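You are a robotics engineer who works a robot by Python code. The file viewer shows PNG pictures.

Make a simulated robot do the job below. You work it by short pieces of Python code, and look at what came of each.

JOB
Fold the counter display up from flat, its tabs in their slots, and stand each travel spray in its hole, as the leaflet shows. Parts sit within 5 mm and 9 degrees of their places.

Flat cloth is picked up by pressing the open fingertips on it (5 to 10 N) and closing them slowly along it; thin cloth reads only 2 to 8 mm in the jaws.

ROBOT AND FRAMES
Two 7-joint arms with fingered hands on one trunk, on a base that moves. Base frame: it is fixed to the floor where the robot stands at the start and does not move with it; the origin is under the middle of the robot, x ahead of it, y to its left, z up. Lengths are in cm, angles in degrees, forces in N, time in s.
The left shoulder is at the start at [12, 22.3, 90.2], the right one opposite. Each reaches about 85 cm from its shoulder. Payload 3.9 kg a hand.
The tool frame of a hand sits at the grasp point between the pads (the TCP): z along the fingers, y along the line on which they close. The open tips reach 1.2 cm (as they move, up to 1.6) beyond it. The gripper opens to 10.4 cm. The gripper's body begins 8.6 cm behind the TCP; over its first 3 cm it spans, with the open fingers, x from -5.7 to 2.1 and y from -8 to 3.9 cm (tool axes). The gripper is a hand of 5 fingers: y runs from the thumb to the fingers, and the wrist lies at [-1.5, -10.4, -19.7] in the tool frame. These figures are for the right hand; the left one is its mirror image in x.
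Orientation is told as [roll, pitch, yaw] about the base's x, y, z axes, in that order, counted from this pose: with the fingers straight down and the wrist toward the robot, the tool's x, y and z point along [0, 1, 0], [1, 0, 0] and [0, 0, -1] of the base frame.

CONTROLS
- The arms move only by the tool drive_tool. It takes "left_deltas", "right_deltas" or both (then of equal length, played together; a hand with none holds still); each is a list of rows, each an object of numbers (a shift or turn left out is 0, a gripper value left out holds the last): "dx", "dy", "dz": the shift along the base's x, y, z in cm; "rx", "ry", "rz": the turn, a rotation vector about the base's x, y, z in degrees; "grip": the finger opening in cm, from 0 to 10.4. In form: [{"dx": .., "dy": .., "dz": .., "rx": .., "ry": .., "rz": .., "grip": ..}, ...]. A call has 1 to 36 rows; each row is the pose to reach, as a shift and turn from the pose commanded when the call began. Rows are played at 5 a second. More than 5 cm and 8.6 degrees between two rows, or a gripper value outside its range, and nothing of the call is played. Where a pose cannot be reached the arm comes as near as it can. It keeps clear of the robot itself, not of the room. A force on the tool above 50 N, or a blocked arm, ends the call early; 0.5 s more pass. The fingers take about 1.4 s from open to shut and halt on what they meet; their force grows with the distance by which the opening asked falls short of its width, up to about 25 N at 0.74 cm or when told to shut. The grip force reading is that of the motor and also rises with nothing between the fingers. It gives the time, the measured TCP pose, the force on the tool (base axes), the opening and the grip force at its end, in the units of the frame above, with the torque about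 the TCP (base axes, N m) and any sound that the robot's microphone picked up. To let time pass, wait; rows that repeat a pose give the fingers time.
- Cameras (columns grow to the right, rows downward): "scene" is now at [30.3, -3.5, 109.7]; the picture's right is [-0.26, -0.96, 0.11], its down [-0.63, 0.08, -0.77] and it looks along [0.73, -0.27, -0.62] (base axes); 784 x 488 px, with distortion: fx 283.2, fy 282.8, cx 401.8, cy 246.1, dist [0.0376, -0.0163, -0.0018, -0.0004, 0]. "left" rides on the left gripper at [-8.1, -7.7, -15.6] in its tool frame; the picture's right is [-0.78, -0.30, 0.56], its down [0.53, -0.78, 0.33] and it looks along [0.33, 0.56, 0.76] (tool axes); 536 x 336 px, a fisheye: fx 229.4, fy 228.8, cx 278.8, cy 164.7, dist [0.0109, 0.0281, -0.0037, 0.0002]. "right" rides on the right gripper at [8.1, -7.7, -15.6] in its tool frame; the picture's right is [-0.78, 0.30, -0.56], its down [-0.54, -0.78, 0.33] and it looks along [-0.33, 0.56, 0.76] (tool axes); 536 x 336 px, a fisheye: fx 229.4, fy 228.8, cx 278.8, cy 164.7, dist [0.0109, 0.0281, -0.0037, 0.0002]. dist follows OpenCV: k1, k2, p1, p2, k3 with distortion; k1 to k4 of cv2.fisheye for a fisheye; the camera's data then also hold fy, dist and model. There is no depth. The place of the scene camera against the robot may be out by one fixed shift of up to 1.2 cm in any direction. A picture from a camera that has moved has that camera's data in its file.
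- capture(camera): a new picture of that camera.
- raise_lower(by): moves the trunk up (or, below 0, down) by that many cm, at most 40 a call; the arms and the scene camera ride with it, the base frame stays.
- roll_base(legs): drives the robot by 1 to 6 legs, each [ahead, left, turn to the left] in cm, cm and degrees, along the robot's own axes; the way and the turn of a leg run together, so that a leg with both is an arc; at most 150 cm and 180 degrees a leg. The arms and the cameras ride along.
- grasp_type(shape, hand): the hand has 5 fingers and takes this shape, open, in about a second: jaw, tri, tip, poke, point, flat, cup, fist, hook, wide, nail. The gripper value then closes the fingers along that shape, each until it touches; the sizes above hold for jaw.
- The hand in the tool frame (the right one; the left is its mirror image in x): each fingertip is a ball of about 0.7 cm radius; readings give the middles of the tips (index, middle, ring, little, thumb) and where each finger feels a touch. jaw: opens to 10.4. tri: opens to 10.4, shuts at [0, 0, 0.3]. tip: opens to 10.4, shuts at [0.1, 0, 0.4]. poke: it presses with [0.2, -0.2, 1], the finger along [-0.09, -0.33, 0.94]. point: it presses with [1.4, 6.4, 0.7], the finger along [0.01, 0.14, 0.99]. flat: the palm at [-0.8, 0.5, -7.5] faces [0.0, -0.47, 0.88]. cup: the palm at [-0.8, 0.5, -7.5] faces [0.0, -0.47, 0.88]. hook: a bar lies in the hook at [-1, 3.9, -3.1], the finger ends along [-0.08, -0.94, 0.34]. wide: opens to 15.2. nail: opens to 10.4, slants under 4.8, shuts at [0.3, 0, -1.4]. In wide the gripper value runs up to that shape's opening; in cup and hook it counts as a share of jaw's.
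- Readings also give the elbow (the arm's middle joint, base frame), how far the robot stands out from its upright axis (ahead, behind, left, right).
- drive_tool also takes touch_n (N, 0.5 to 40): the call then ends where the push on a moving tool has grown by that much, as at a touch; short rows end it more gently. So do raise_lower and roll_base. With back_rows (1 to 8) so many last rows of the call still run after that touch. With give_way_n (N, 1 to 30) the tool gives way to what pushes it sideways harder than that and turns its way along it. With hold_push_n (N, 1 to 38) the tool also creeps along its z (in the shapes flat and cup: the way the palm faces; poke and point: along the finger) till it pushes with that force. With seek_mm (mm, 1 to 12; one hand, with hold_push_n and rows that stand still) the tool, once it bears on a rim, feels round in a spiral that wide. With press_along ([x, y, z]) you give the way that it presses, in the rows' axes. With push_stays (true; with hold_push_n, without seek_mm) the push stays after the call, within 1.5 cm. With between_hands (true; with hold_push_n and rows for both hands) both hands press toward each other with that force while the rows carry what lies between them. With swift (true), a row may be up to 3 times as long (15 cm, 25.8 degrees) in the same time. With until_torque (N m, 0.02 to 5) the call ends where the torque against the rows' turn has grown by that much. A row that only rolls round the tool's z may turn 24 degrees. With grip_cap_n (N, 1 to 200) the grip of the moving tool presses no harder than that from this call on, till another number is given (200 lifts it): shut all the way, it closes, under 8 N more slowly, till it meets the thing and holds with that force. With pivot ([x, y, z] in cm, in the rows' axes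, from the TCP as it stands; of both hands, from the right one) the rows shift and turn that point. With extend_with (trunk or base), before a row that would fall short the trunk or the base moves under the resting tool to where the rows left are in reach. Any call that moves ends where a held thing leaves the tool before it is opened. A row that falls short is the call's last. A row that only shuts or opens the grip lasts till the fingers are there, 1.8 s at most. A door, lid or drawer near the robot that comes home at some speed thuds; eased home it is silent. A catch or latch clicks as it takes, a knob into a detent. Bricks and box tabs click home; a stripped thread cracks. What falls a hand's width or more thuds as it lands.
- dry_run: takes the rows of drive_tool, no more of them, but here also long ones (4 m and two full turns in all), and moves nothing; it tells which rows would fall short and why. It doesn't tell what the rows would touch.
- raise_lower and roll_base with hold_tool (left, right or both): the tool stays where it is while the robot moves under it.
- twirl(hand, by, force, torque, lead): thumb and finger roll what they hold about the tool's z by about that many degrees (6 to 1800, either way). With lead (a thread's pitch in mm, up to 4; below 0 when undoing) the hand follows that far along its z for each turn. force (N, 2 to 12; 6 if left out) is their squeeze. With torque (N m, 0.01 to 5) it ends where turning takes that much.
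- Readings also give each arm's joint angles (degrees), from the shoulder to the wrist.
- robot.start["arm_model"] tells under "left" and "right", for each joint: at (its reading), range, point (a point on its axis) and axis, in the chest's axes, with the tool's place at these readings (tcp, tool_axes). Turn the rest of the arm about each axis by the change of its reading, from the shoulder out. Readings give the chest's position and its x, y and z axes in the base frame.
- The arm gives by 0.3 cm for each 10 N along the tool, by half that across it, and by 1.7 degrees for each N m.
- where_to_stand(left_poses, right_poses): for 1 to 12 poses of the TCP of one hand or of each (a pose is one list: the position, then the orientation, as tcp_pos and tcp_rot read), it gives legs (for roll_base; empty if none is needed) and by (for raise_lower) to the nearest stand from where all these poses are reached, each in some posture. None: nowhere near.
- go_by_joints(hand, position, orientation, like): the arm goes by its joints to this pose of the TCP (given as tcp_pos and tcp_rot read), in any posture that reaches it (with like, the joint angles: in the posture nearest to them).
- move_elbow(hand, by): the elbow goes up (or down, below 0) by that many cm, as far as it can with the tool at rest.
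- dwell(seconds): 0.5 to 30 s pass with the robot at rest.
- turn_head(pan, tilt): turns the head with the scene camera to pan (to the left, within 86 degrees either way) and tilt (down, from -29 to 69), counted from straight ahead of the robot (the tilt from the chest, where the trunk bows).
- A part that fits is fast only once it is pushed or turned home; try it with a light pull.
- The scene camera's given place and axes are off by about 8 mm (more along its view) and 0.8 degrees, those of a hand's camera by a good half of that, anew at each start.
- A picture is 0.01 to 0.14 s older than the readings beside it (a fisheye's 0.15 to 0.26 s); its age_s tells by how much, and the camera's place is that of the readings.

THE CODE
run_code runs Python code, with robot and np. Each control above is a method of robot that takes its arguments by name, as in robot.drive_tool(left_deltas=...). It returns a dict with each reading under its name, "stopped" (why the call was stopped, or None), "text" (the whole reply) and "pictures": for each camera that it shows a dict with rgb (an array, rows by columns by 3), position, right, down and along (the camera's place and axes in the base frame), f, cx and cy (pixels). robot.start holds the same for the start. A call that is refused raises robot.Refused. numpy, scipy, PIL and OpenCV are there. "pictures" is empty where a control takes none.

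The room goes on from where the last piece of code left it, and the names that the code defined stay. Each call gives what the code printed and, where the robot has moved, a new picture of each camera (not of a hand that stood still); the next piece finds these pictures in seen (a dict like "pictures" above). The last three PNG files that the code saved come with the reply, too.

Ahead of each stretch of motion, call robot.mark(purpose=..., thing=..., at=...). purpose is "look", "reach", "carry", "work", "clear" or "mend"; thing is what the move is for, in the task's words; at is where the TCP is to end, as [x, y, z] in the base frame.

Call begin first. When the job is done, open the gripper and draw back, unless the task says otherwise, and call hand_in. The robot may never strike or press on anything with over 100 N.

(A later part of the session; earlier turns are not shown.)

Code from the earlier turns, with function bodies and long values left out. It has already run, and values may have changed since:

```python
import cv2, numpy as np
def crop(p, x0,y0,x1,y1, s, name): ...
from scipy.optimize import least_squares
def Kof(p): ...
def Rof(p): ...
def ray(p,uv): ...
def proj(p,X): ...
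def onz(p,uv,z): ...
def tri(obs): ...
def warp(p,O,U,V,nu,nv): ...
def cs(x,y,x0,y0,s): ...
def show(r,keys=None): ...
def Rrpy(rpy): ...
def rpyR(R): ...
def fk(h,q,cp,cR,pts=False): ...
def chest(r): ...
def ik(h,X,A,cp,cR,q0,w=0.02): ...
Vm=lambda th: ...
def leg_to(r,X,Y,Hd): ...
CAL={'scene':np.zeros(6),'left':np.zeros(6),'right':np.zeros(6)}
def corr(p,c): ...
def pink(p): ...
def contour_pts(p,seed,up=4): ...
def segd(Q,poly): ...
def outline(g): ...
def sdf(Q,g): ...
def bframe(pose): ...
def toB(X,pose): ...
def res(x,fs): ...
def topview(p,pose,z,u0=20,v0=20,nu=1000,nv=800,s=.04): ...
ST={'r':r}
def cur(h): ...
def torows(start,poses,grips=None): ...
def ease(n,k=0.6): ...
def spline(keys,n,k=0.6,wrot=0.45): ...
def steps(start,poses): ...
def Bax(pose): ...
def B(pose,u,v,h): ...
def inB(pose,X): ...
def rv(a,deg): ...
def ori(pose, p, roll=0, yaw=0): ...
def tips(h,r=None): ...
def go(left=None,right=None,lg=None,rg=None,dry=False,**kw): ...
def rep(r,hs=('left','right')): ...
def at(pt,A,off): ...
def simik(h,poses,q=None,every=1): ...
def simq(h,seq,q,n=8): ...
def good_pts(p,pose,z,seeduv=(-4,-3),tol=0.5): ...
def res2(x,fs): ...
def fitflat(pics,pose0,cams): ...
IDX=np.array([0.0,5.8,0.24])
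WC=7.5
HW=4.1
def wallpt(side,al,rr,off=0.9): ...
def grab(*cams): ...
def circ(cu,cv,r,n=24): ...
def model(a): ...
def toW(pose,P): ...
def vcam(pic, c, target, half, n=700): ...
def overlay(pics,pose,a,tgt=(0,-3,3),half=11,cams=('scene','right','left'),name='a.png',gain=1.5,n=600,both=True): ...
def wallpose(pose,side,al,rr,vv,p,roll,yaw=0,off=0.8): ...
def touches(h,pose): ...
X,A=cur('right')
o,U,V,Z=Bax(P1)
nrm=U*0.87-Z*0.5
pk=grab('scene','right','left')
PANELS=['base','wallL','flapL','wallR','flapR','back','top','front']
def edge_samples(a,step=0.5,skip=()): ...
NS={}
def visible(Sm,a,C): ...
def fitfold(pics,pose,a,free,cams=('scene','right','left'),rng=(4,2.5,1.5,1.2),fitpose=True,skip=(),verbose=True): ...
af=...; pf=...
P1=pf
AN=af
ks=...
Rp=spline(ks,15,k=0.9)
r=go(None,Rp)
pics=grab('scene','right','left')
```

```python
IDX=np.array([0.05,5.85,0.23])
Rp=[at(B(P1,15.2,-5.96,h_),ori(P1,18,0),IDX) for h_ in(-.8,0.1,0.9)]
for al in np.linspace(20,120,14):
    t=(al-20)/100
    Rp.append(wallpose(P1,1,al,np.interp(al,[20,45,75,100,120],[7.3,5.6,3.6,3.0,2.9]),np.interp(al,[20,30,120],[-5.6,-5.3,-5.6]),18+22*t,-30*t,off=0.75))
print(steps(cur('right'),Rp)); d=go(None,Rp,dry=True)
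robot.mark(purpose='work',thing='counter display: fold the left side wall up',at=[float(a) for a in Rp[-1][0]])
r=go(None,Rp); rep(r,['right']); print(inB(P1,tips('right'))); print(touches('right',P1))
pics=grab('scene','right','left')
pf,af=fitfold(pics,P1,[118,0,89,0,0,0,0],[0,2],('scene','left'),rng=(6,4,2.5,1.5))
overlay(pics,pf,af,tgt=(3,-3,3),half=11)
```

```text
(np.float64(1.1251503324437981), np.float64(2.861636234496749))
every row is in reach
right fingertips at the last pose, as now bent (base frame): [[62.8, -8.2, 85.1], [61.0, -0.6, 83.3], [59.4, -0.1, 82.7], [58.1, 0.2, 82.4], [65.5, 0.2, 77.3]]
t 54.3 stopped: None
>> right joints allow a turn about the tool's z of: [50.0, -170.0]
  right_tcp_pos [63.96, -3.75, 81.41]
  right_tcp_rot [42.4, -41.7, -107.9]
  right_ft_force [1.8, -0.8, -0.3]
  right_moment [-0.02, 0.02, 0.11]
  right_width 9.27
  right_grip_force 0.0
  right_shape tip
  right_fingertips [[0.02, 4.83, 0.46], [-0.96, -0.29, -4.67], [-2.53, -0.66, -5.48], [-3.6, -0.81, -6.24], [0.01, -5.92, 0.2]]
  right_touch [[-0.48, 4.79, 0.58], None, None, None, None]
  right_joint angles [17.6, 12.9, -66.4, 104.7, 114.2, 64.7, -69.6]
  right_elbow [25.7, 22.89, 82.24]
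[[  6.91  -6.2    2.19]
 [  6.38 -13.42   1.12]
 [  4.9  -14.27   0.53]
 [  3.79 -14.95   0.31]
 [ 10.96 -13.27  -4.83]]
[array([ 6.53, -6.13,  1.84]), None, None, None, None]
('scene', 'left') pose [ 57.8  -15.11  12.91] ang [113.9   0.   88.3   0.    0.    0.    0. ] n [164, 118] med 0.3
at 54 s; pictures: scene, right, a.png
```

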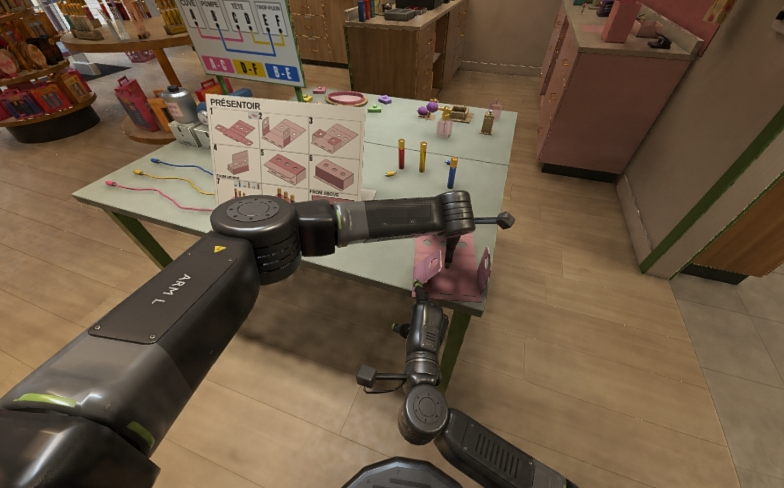

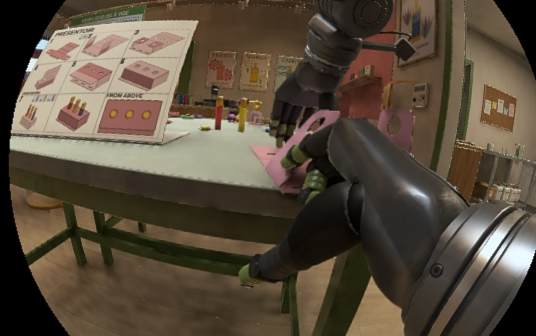

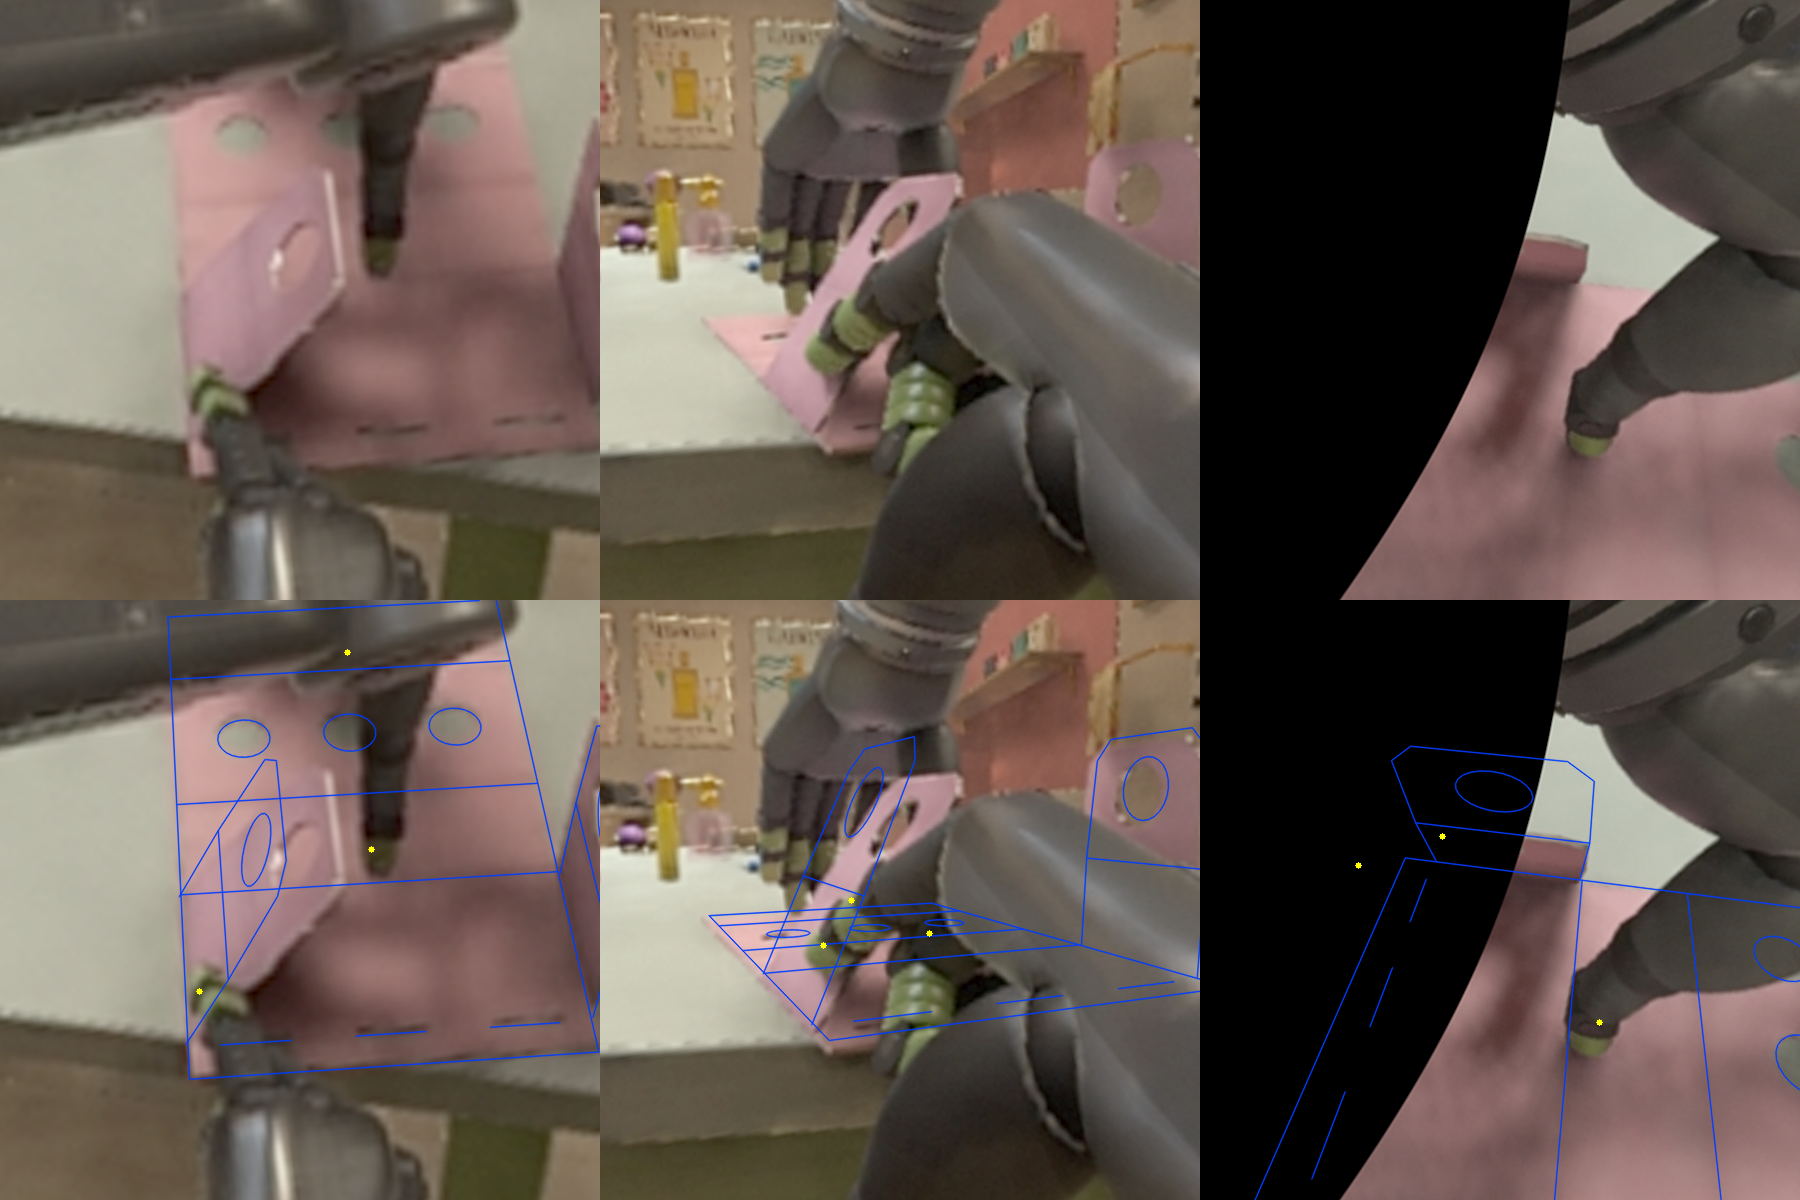

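```python
pf,af=fitfold(pics,P1,[127,0,89,0,0,0,0],[0,2],('scene','right','left'),rng=(3,2.5,1.5))
overlay(pics,pf,af,tgt=(3,-3,3),half=11,name='b.png',both=False)
P1=pf
robot.mark(purpose='clear',thing='counter display, left side wall',at=[65,0,85])
Rp=spline([cur('right'),at(B(P1,8.6,-6.0,3.3),ori(P1,40,-22),IDX),at(B(P1,9.4,-7.2,4.2),ori(P1,38,-12),IDX),at(B(P1,9.8,-10.5,6.5),ori(P1,34,0),IDX)],8)
print(steps(cur('right'),Rp))
r=go(None,Rp); rep(r,['right'])
pics=grab('scene','right','left')
pf,af=fitfold(pics,P1,[93,0,89,0,0,0,0],[0,2],('scene','right','left'),rng=(4,2.5,1.5))
overlay(pics,pf,af,tgt=(3,-3,3),half=11)
```

```text
('scene', 'right', 'left') pose [ 57.71 -15.13  13.46] ang [125.2   0.   89.5   0.    0.    0.    0. ] n [171, 28, 111] med 0.3
(np.float64(1.201447728824783), np.float64(4.9781074496420885))
t 56.6 stopped: None
>> right joints allow a turn about the tool's z of: [40.0, -70.0]
  right_tcp_pos [63.97, 0.66, 83.94]
  right_tcp_rot [0.7, -55.7, -76.9]
  right_ft_force [-0.3, -0.1, -0.7]
  right_moment [0.0, -0.03, -0.01]
  right_width 9.92
  right_grip_force 0.1
  right_shape tip
  right_fingertips [[0.07, 5.87, 0.24], [-0.96, -0.29, -4.67], [-2.53, -0.66, -5.48], [-3.6, -0.81, -6.24], [0.01, -5.92, 0.2]]
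  right_joint angles [17.4, 10.4, -74.2, 108.7, 106.7, 73.9, -101.3]
  right_elbow [27.18, 23.84, 82.19]
('scene', 'right', 'left') pose [ 57.77 -15.1   13.15] ang [90.6  0.  88.7  0.   0.   0.   0. ] n [216, 33, 126] med 0.31
at 57 s; pictures: scene, right, b.png, a.png
```

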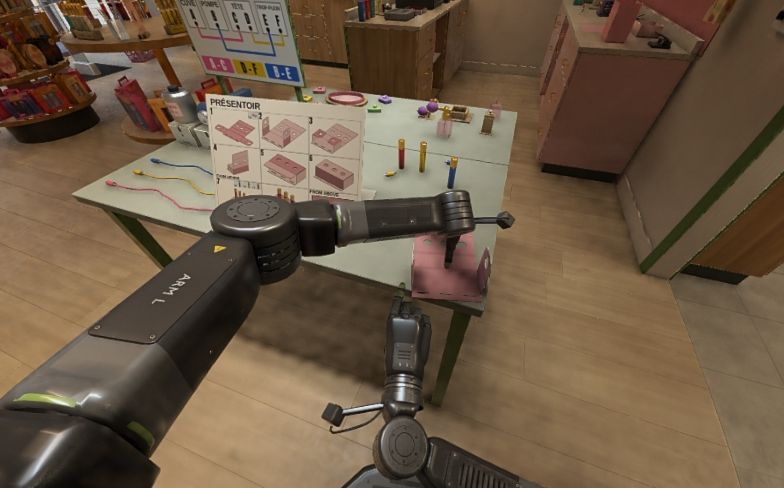

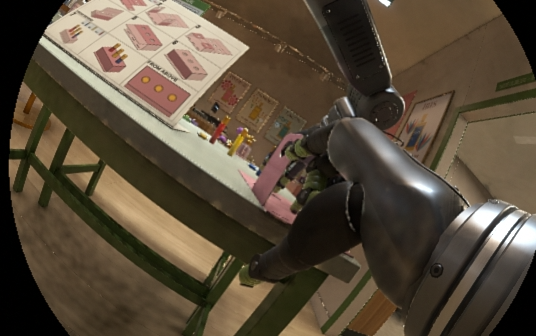

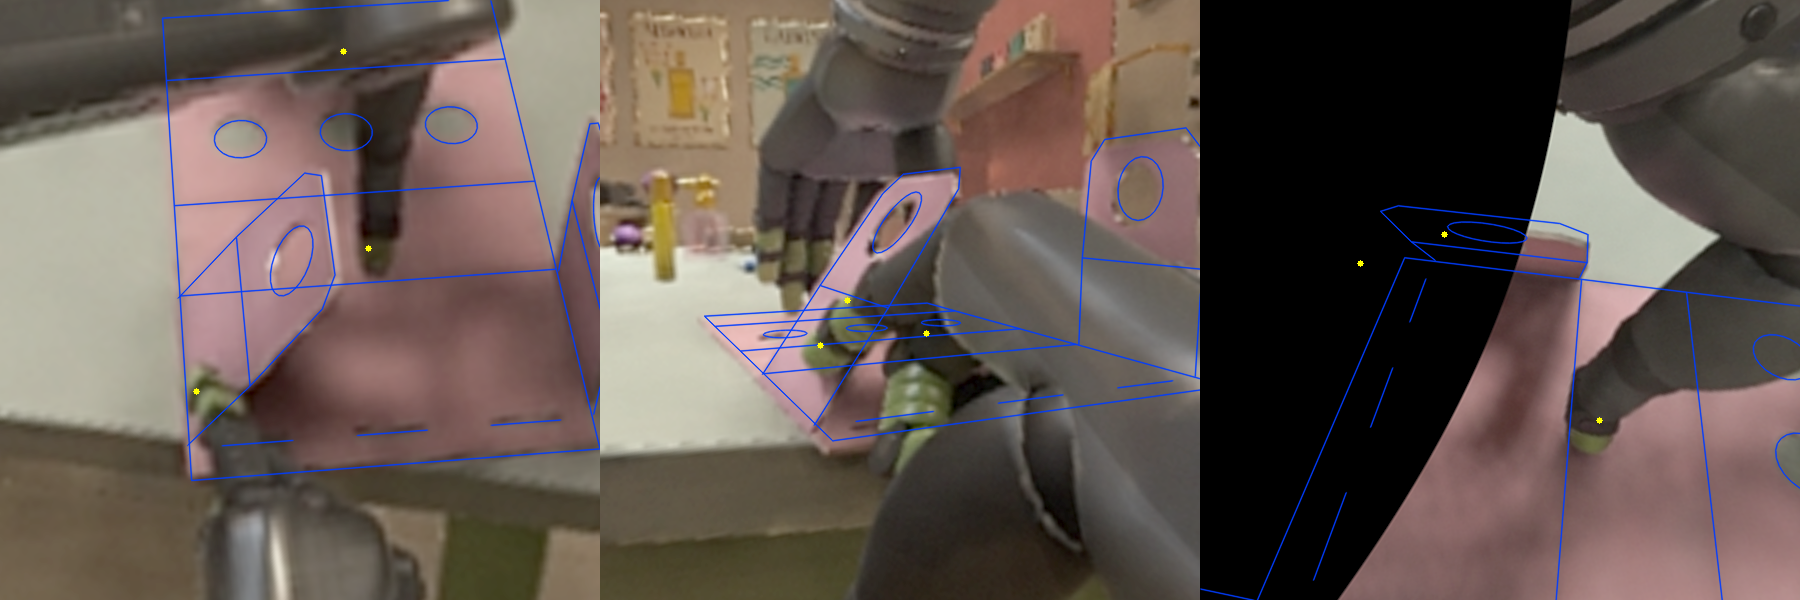

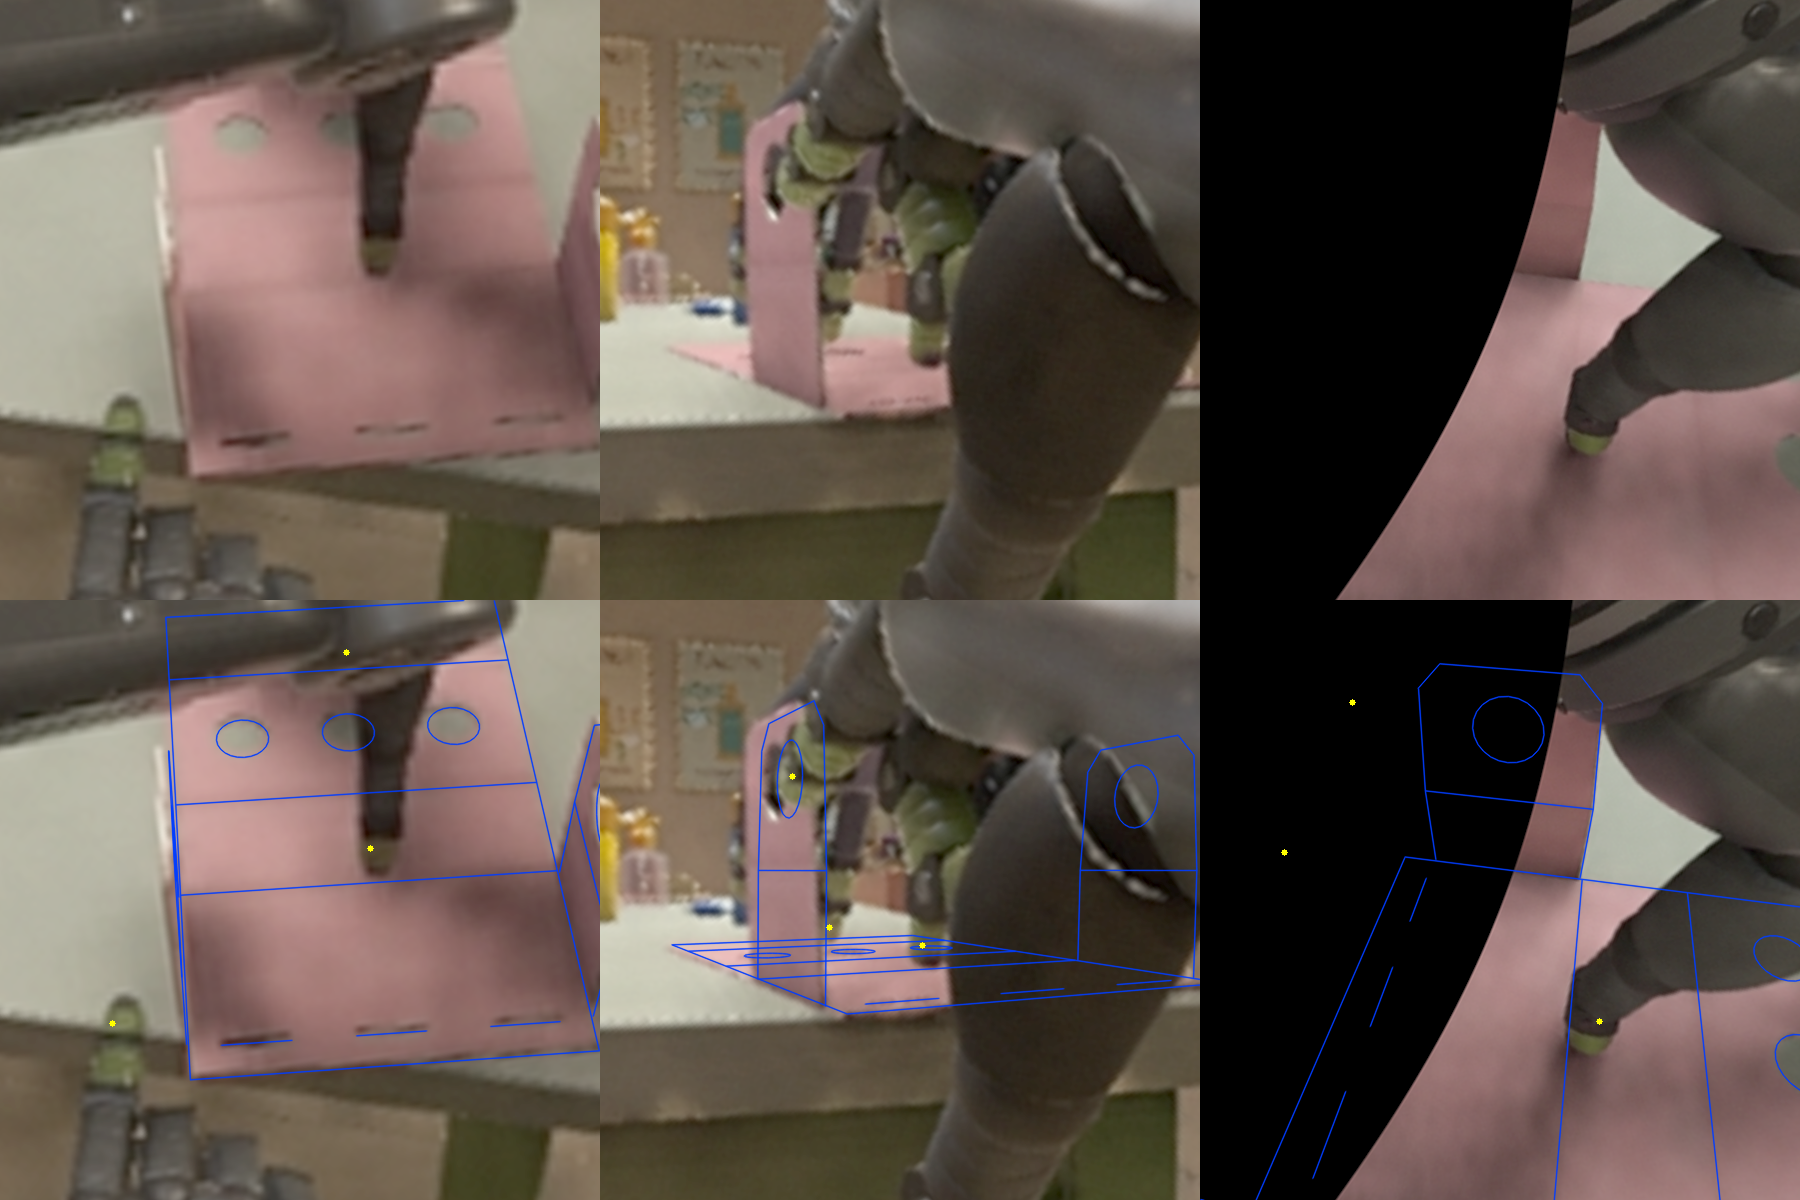

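```python
P1=pf; AN=af
def flappt(side,th,rr,off=0.75,wall=90):
    w=np.radians(wall); a=w+np.radians(th)
    return side*(WC+HW*np.cos(w)+rr*np.cos(a)+off*np.sin(a)), HW*np.sin(w)+rr*np.sin(a)-off*np.cos(a)
def flappose(pose,side,th,rr,vv,p,roll,du=0.25):
    u_,h_=flappt(side,th,rr); return at(B(pose,u_+du,vv,h_),ori(pose,p,roll),IDX)
Rp=spline([cur('right'),at(B(P1,9.8,-7,8.0),ori(P1,35,10),IDX),at(B(P1,9.2,-5.4,8.5),ori(P1,35,15),IDX)],5,k=0.2)
Rp+=[flappose(P1,1,th,4.4,-5.3,35+th/25,15-th/8) for th in np.linspace(0,58,7)]
print(steps(cur('right'),Rp))
robot.mark(purpose='work',thing='counter display: fold the left flap in',at=[float(a) for a in flappose(P1,1,125,4,-5.3,40,0)[0]])
r=go(None,Rp); rep(r,['right']); print(inB(P1,tips('right'))); print(touches('right',P1))
pics=grab('scene','right','left')
pf,af=fitfold(pics,P1,[103,35,89,0,0,0,0],[0,1],('scene','right','left'),rng=(6,4,2.5,1.5))
overlay(pics,pf,af,tgt=(4,-3,4),half=9)
```

```text
(np.float64(1.2501480344178244), np.float64(3.3832483868484386))
t 59.9 stopped: None
>> right joints allow a turn about the tool's z of: [60.0, -60.0]
  right_tcp_pos [59.29, -5.49, 84.91]
  right_tcp_rot [-13.5, -52.3, -66.4]
  right_ft_force [0.4, -0.1, -0.2]
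  right_moment [0.01, 0.03, -0.01]
  right_width 9.92
  right_grip_force 0.0
  right_shape tip
  right_fingertips [[0.05, 5.97, 0.21], [-0.96, -0.29, -4.67], [-2.53, -0.66, -5.48], [-3.6, -0.81, -6.24], [0.01, -5.92, 0.2]]
  right_joint angles [22.0, 17.1, -67.4, 112.9, 118.5, 70.1, -112.0]
  right_elbow [23.84, 20.53, 83.66]
[[  4.36  -5.25   7.31]
 [  3.1  -12.92   5.4 ]
 [  1.58 -13.8    5.81]
 [  0.58 -14.5    6.3 ]
 [  3.   -12.41  -2.09]]
[]
('scene', 'right', 'left') pose [ 57.86 -15.16  13.46] ang [116.7   8.6  89.    0.    0.    0.    0. ] n [166, 31, 126] med 0.27
at 60 s; pictures: scene, right, a.png
```

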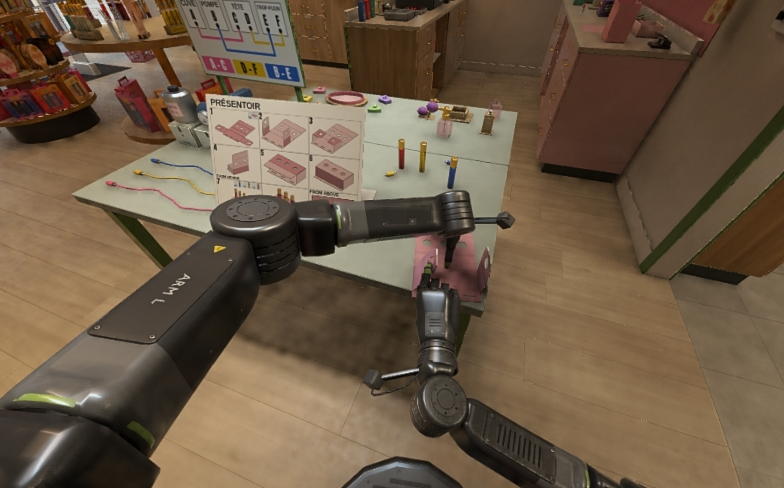

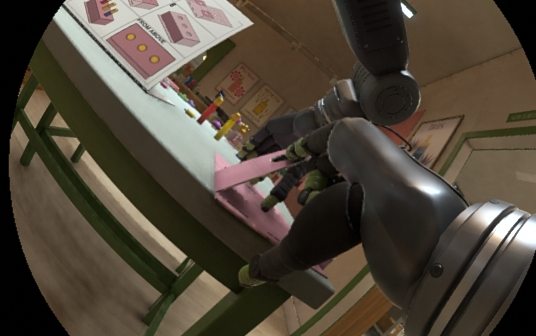

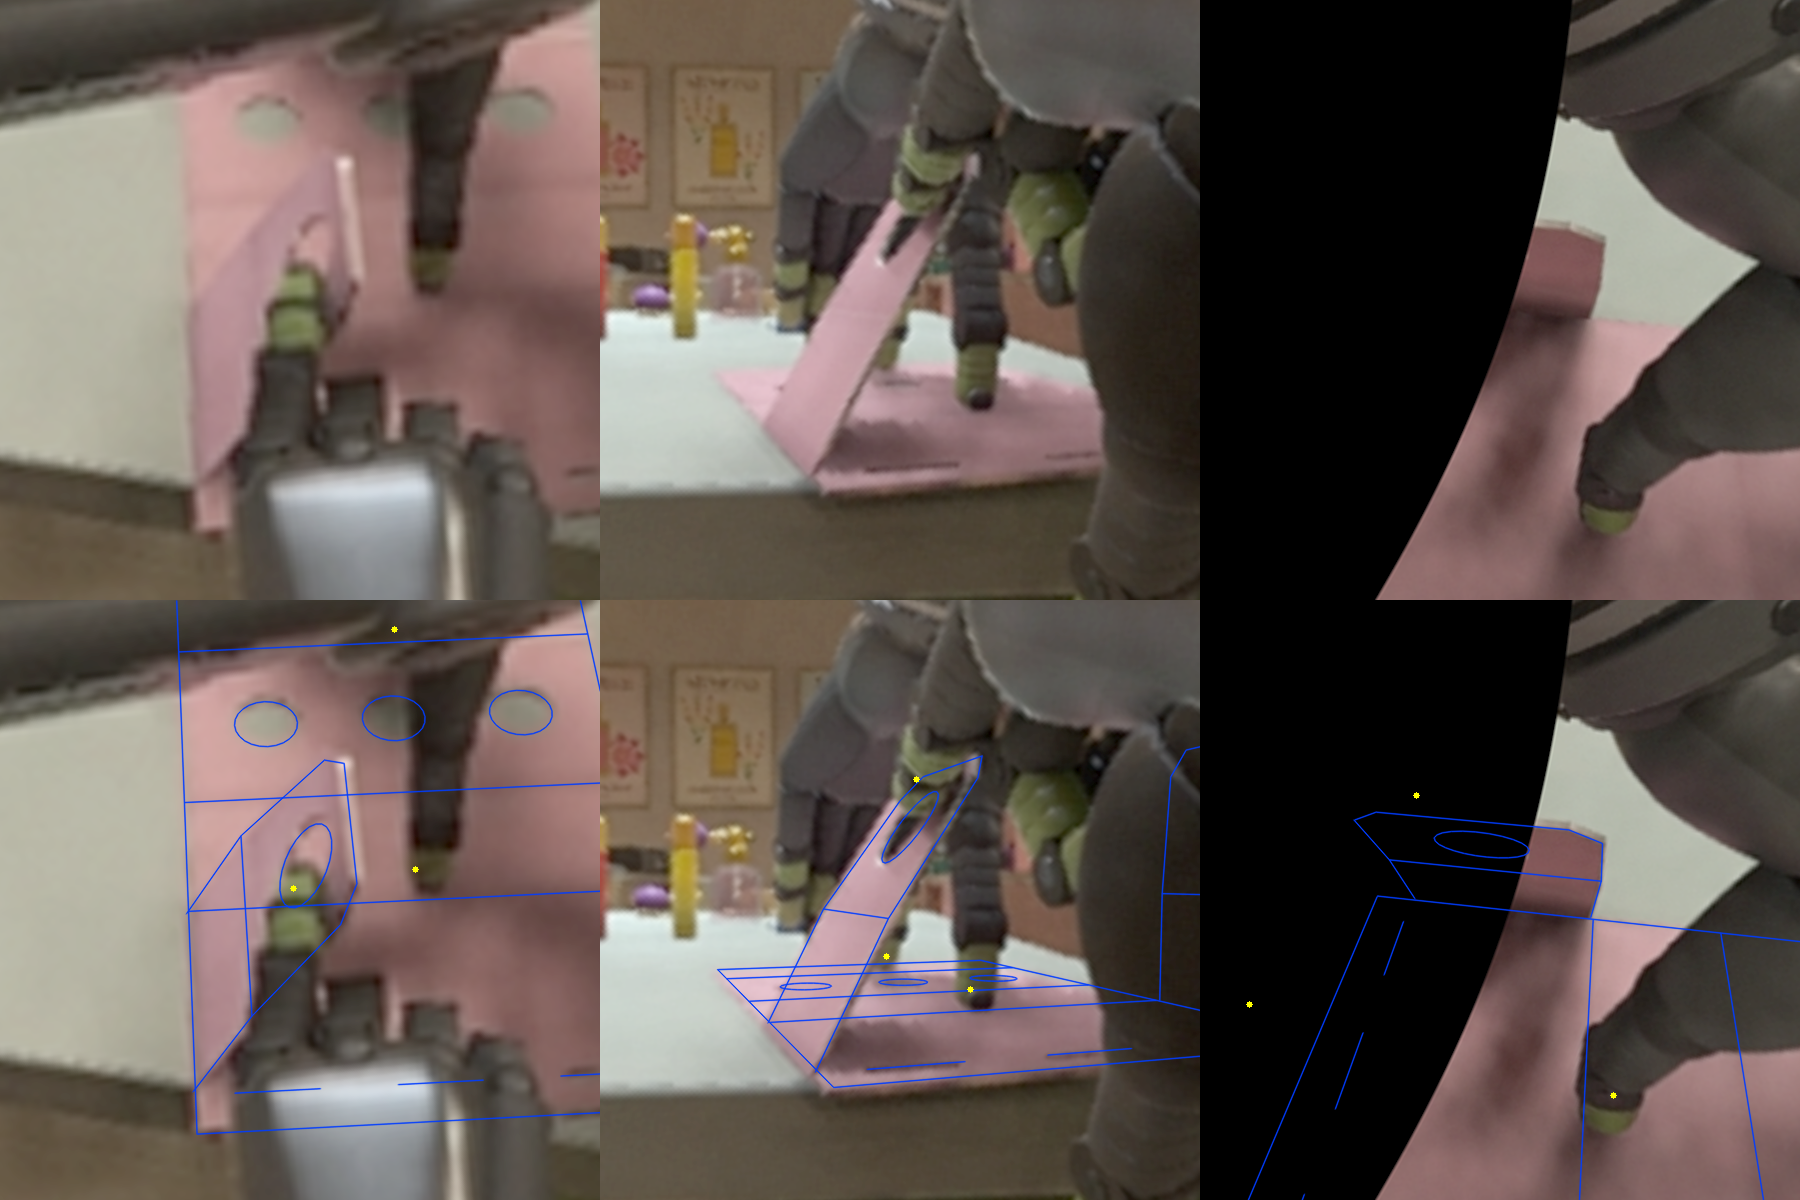

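```python
PC=np.array([0,0,0.3])
def pinchpose(pose,side,th,rr=2.3,vv=-5.75,p=10,lead=0,du=0.25,wall=90):
    u_,h_=flappt(side,th,rr,0,wall); return at(B(pose,u_+du,vv,h_),ori(pose,p,side*(90-th-lead)),PC)
back1=at(B(P1,7.3,-5.8,8.6),ori(P1,36,14),IDX); back2=at(B(P1,9.3,-7.6,8.6),ori(P1,34,24),IDX)
ks=[cur('right'),back1,back2,at(B(P1,7.7,-12,5.6),ori(P1,20,58),PC),pinchpose(P1,1,0,vv=-9.5,lead=5)]
Rp=spline(ks,16,k=0.4); print(steps(cur('right'),Rp))
test=Rp+[pinchpose(P1,1,0,lead=5)]+[pinchpose(P1,1,th,lead=10,p=10+th/12) for th in np.linspace(8,120,15)]
d=go(None,test,dry=True)
q=simik('right',test,every=4)
```

```text
(np.float64(1.8808690282369964), np.float64(6.1389615025958335))
every row is in reach
right fingertips at the last pose, as now bent (base frame): [[59.2, -10.9, 89.3], [59.5, -3.9, 85.5], [58.2, -3.3, 84.4], [57.1, -2.8, 83.8], [65.1, -5.3, 80.8]]
3 [  24.   12.  -74.  111.  114.   75. -129.] 0.0 [27.21 19.95 83.24]
7 [  28.   16.  -80.  112.  112.   71. -145.] 0.0 [25.23 17.89 84.41]
11 [  35.   21.  -85.  115.  117.   65. -163.] 0.0 [22.91 14.8  86.66]
15 [  50.   25.  -96.  116.  130.   65. -172.] 0.0 [22.05  8.7  92.13]
19 [  45.   23.  -89.  106.  114.   63. -136.] 0.0 [22.42 10.47 90.2 ]
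23 [  38.   20.  -85.  101.  103.   72. -103.] 0.0 [23.78 13.08 87.65]
27 [ 33.  16. -80.  96. 101.  79. -74.] 0.0 [25.79 15.56 85.61]
31 [ 28.  11. -75.  93. 103.  82. -46.] 0.0 [27.77 17.95 84.1 ]
at 62 s; pictures: scene
```

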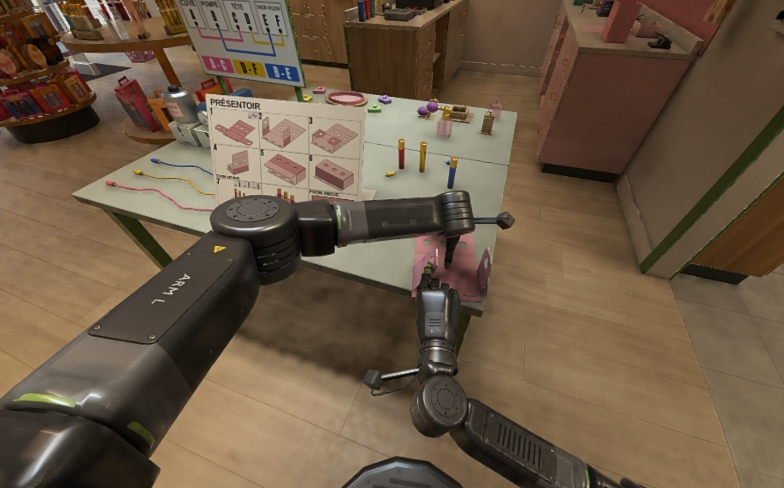

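```python
ks=[cur('right'),back1,back2,at(B(P1,7.7,-11.8,5.6),ori(P1,20,55),PC),pinchpose(P1,1,0,vv=-8.8,lead=10)]
Rp=spline(ks,15,k=0.5); print(steps(cur('right'),Rp))
rg=[10.4]*4+list(np.linspace(9.5,2.4,8))+[2.4]*3
robot.mark(purpose='reach',thing='counter display, left flap',at=[float(a) for a in pinchpose(P1,1,0,lead=10)[0]])
r=go(None,Rp,rg=rg); rep(r,['right']); print(inB(P1,tips('right')))
pics=grab('scene','right','left')
pf,af=fitfold(pics,P1,[90,0,89,0,0,0,0],[0,1],('scene','right','left'),rng=(4,2.5,1.5))
overlay(pics,pf,af,tgt=(6,-7,5),half=9)
```

```text
(np.float64(1.7015402949507445), np.float64(6.4489221718939325))
t 65.6 stopped: None
>> right joints allow a turn about the tool's z of: [120.0, -30.0]
  right_tcp_pos [63.35, -4.43, 88.43]
  right_tcp_rot [-87.9, -10.1, 2.6]
  right_ft_force [-0.1, -0.3, 0.5]
  right_moment [0.0, -0.01, 0.0]
  right_width 2.19
  right_grip_force 0.1
  right_shape tip
  right_fingertips [[0.04, 1.79, 0.36], [-0.91, -0.44, -4.67], [-2.53, -0.66, -5.48], [-3.6, -0.81, -6.24], [0.07, -1.99, 0.35]]
  right_joint angles [42.6, 24.4, -87.9, 114.4, 125.2, 59.5, -169.6]
  right_elbow [21.82, 11.37, 90.03]
[[  9.54  -8.44   6.5 ]
 [  8.1  -13.79   7.22]
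 [  7.74 -14.62   8.81]
 [  7.53 -15.39   9.86]
 [  5.89  -9.13   5.81]]
('scene', 'right', 'left') pose [ 57.65 -15.1   13.34] ang [86.1  8.9 89.   0.   0.   0.   0. ] n [180, 29, 110] med 0.31
at 66 s; pictures: scene, right, a.png
```

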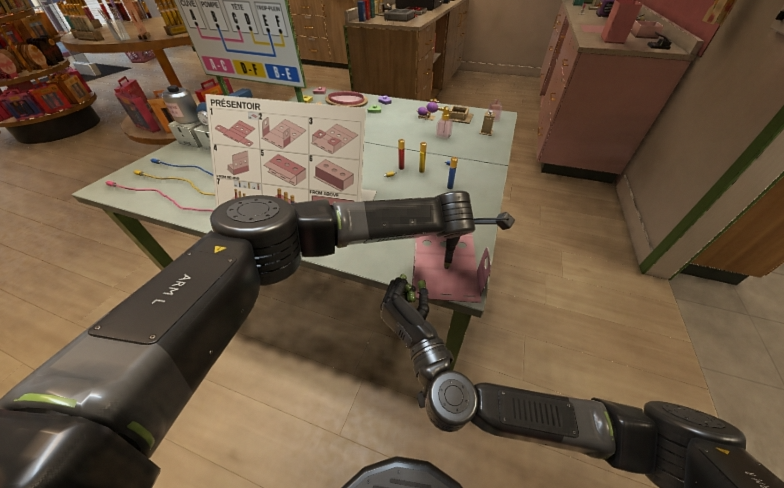

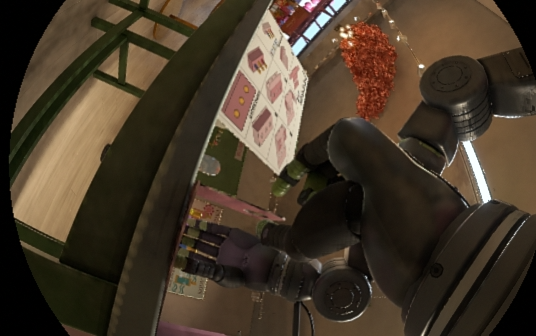

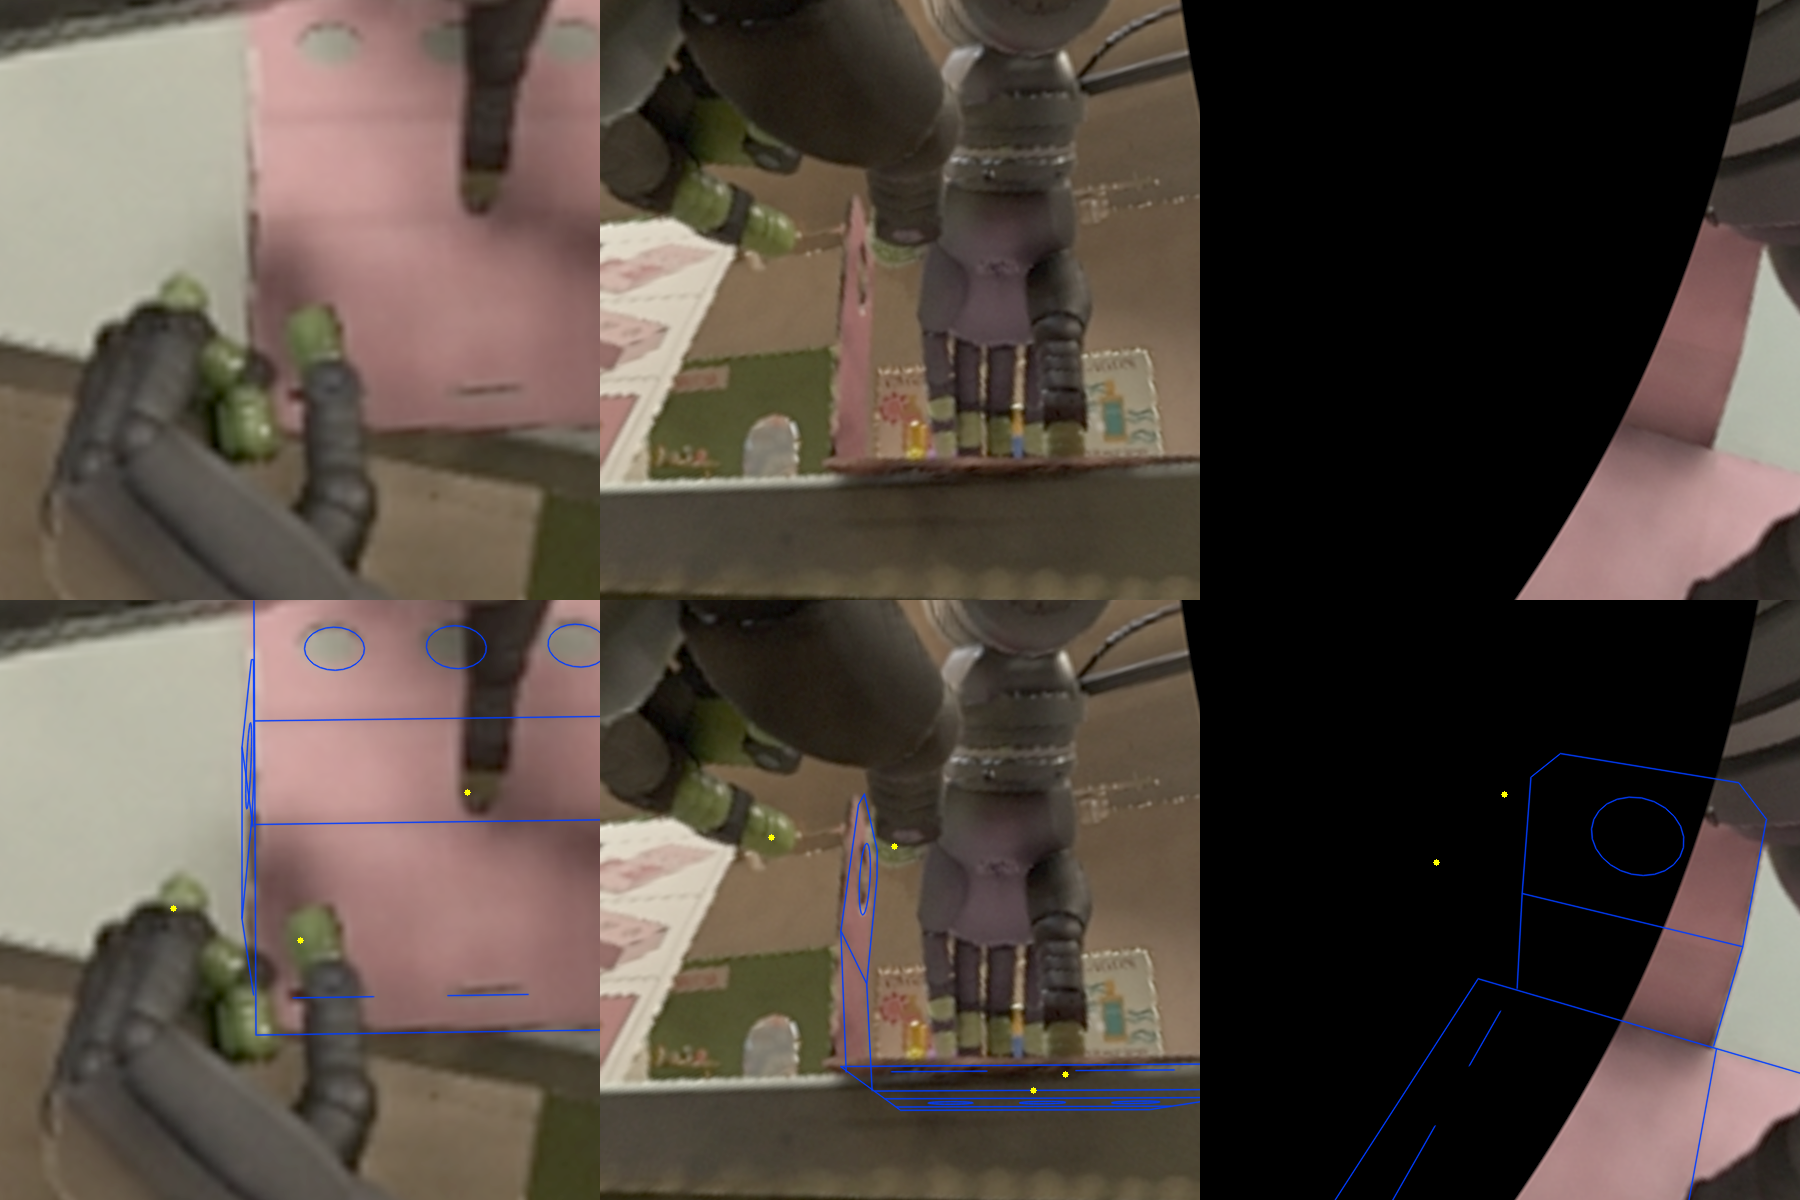

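```python
P1=np.array([57.75,-15.12,13.3])
Rp=spline([cur('right'),pinchpose(P1,1,0,lead=8)],4)
r=go(None,Rp+[Rp[-1]],rg=[2.2,2.2,2.2,2.0,0],grip_cap_n=8); rep(r,['right']); print(touches('right',P1))
robot.mark(purpose='work',thing='counter display: fold the left flap in',at=[float(a) for a in pinchpose(P1,1,118)[0]])
ths=100*ease(16,0.5)
Rp=[pinchpose(P1,1,th,lead=np.interp(th,[0,20,100],[8,14,10]),p=10+th/15) for th in ths]; print(steps(cur('right'),Rp))
r=go(None,Rp); rep(r); print(inB(P1,tips('right'))); print(touches('right',P1))
pics=grab('scene','right','left')
pf,af=fitfold(pics,P1,[90,97,89,0,0,0,0],[0,1],('scene','right','left'),rng=(6,4,2.5,1.5))
overlay(pics,pf,af,tgt=(5,-4,4),half=9)
```

```text
t 71.3 stopped: None
>> right joints allow a turn about the tool's z of: [130.0, -20.0]
  right_tcp_pos [63.86, -7.51, 88.67]
  right_tcp_rot [-88.5, -7.9, 3.3]
  right_ft_force [0.3, -1.8, 0.8]
  right_moment [-0.04, -0.02, 0.04]
  right_width 0.0
  right_grip_force 8.2
  right_shape tip
  right_fingertips [[0.2, 0.2, 0.26], [-0.87, -0.22, -5.77], [-2.51, -0.56, -6.51], [-3.59, -0.59, -7.04], [0.03, -0.95, 0.24]]
  right_touch [[0.09, -0.14, 0.42], None, None, None, [0.02, -0.48, 0.19]]
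  right_joint angles [49.6, 24.4, -90.7, 110.9, 129.5, 58.6, -167.3]
  right_elbow [22.57, 8.77, 92.48]
[array([ 7.5 , -5.61,  6.36]), None, None, None, array([ 7.2 , -5.9 ,  6.39])]
(np.float64(0.3118997667993331), np.float64(8.12176890074091))
t 74.9 stopped: None
>> right joints allow a turn about the tool's z of: [60.0, -120.0]
  left_tcp_pos [59.4, -21.25, 83.07]
  left_tcp_rot [-0.1, -1.7, -75.1]
  left_ft_force [-0.5, 0.5, 7.1]
  left_still pressing with 7
  left_moment [0.08, -0.02, -0.03]
  left_width 9.24
  left_grip_force 0.0
  left_shape jaw
  left_fingertips [[-0.65, 5.71, 0.26], [1.09, 5.96, 0.45], [2.79, 5.94, 0.03], [4.35, 5.67, -1.9], [-0.06, -5.57, 0.12]]
  left_touch [None, [1.06, 6.23, 1.24], None, None, [0.09, -6.1, 0.83]]
  left_joint angles [83.7, 6.1, -94.8, 69.3, 44.0, -69.6, 78.9]
  left_elbow [80.92, 9.16, 107.88]
  right_tcp_pos [61.86, -7.93, 85.88]
  right_tcp_rot [51.5, -64.4, -125.5]
  right_ft_force [0.2, -1.0, 2.0]
  right_moment [-0.07, -0.07, -0.03]
  right_width 0.0
  right_grip_force 8.1
  right_shape tip
  right_fingertips [[0.22, 0.26, 0.42], [-0.88, -0.22, -5.91], [-2.55, -0.41, -6.61], [-3.73, -0.59, -7.03], [0.15, -1.0, 0.19]]
  right_touch [[0.21, -0.18, 0.5], None, None, None, [0.09, -0.36, 0.22]]
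  right_joint angles [28.3, 12.7, -75.5, 93.2, 96.7, 78.9, -62.5]
  right_elbow [26.87, 17.81, 84.64]
[[  5.82  -5.57   3.88]
 [  4.35 -11.78   4.78]
 [  2.77 -12.51   4.23]
 [  1.68 -12.97   3.78]
 [  6.14  -6.15   2.78]]
[array([ 5.96, -5.62,  3.46]), None, None, None, array([ 5.88, -5.94,  3.33])]
('scene', 'right', 'left') pose [ 57.63 -15.13  13.37] ang [ 84.4 104.9  89.    0.    0.    0.    0. ] n [145, 10, 119] med 0.36
at 75 s; pictures: scene, right, a.png
```

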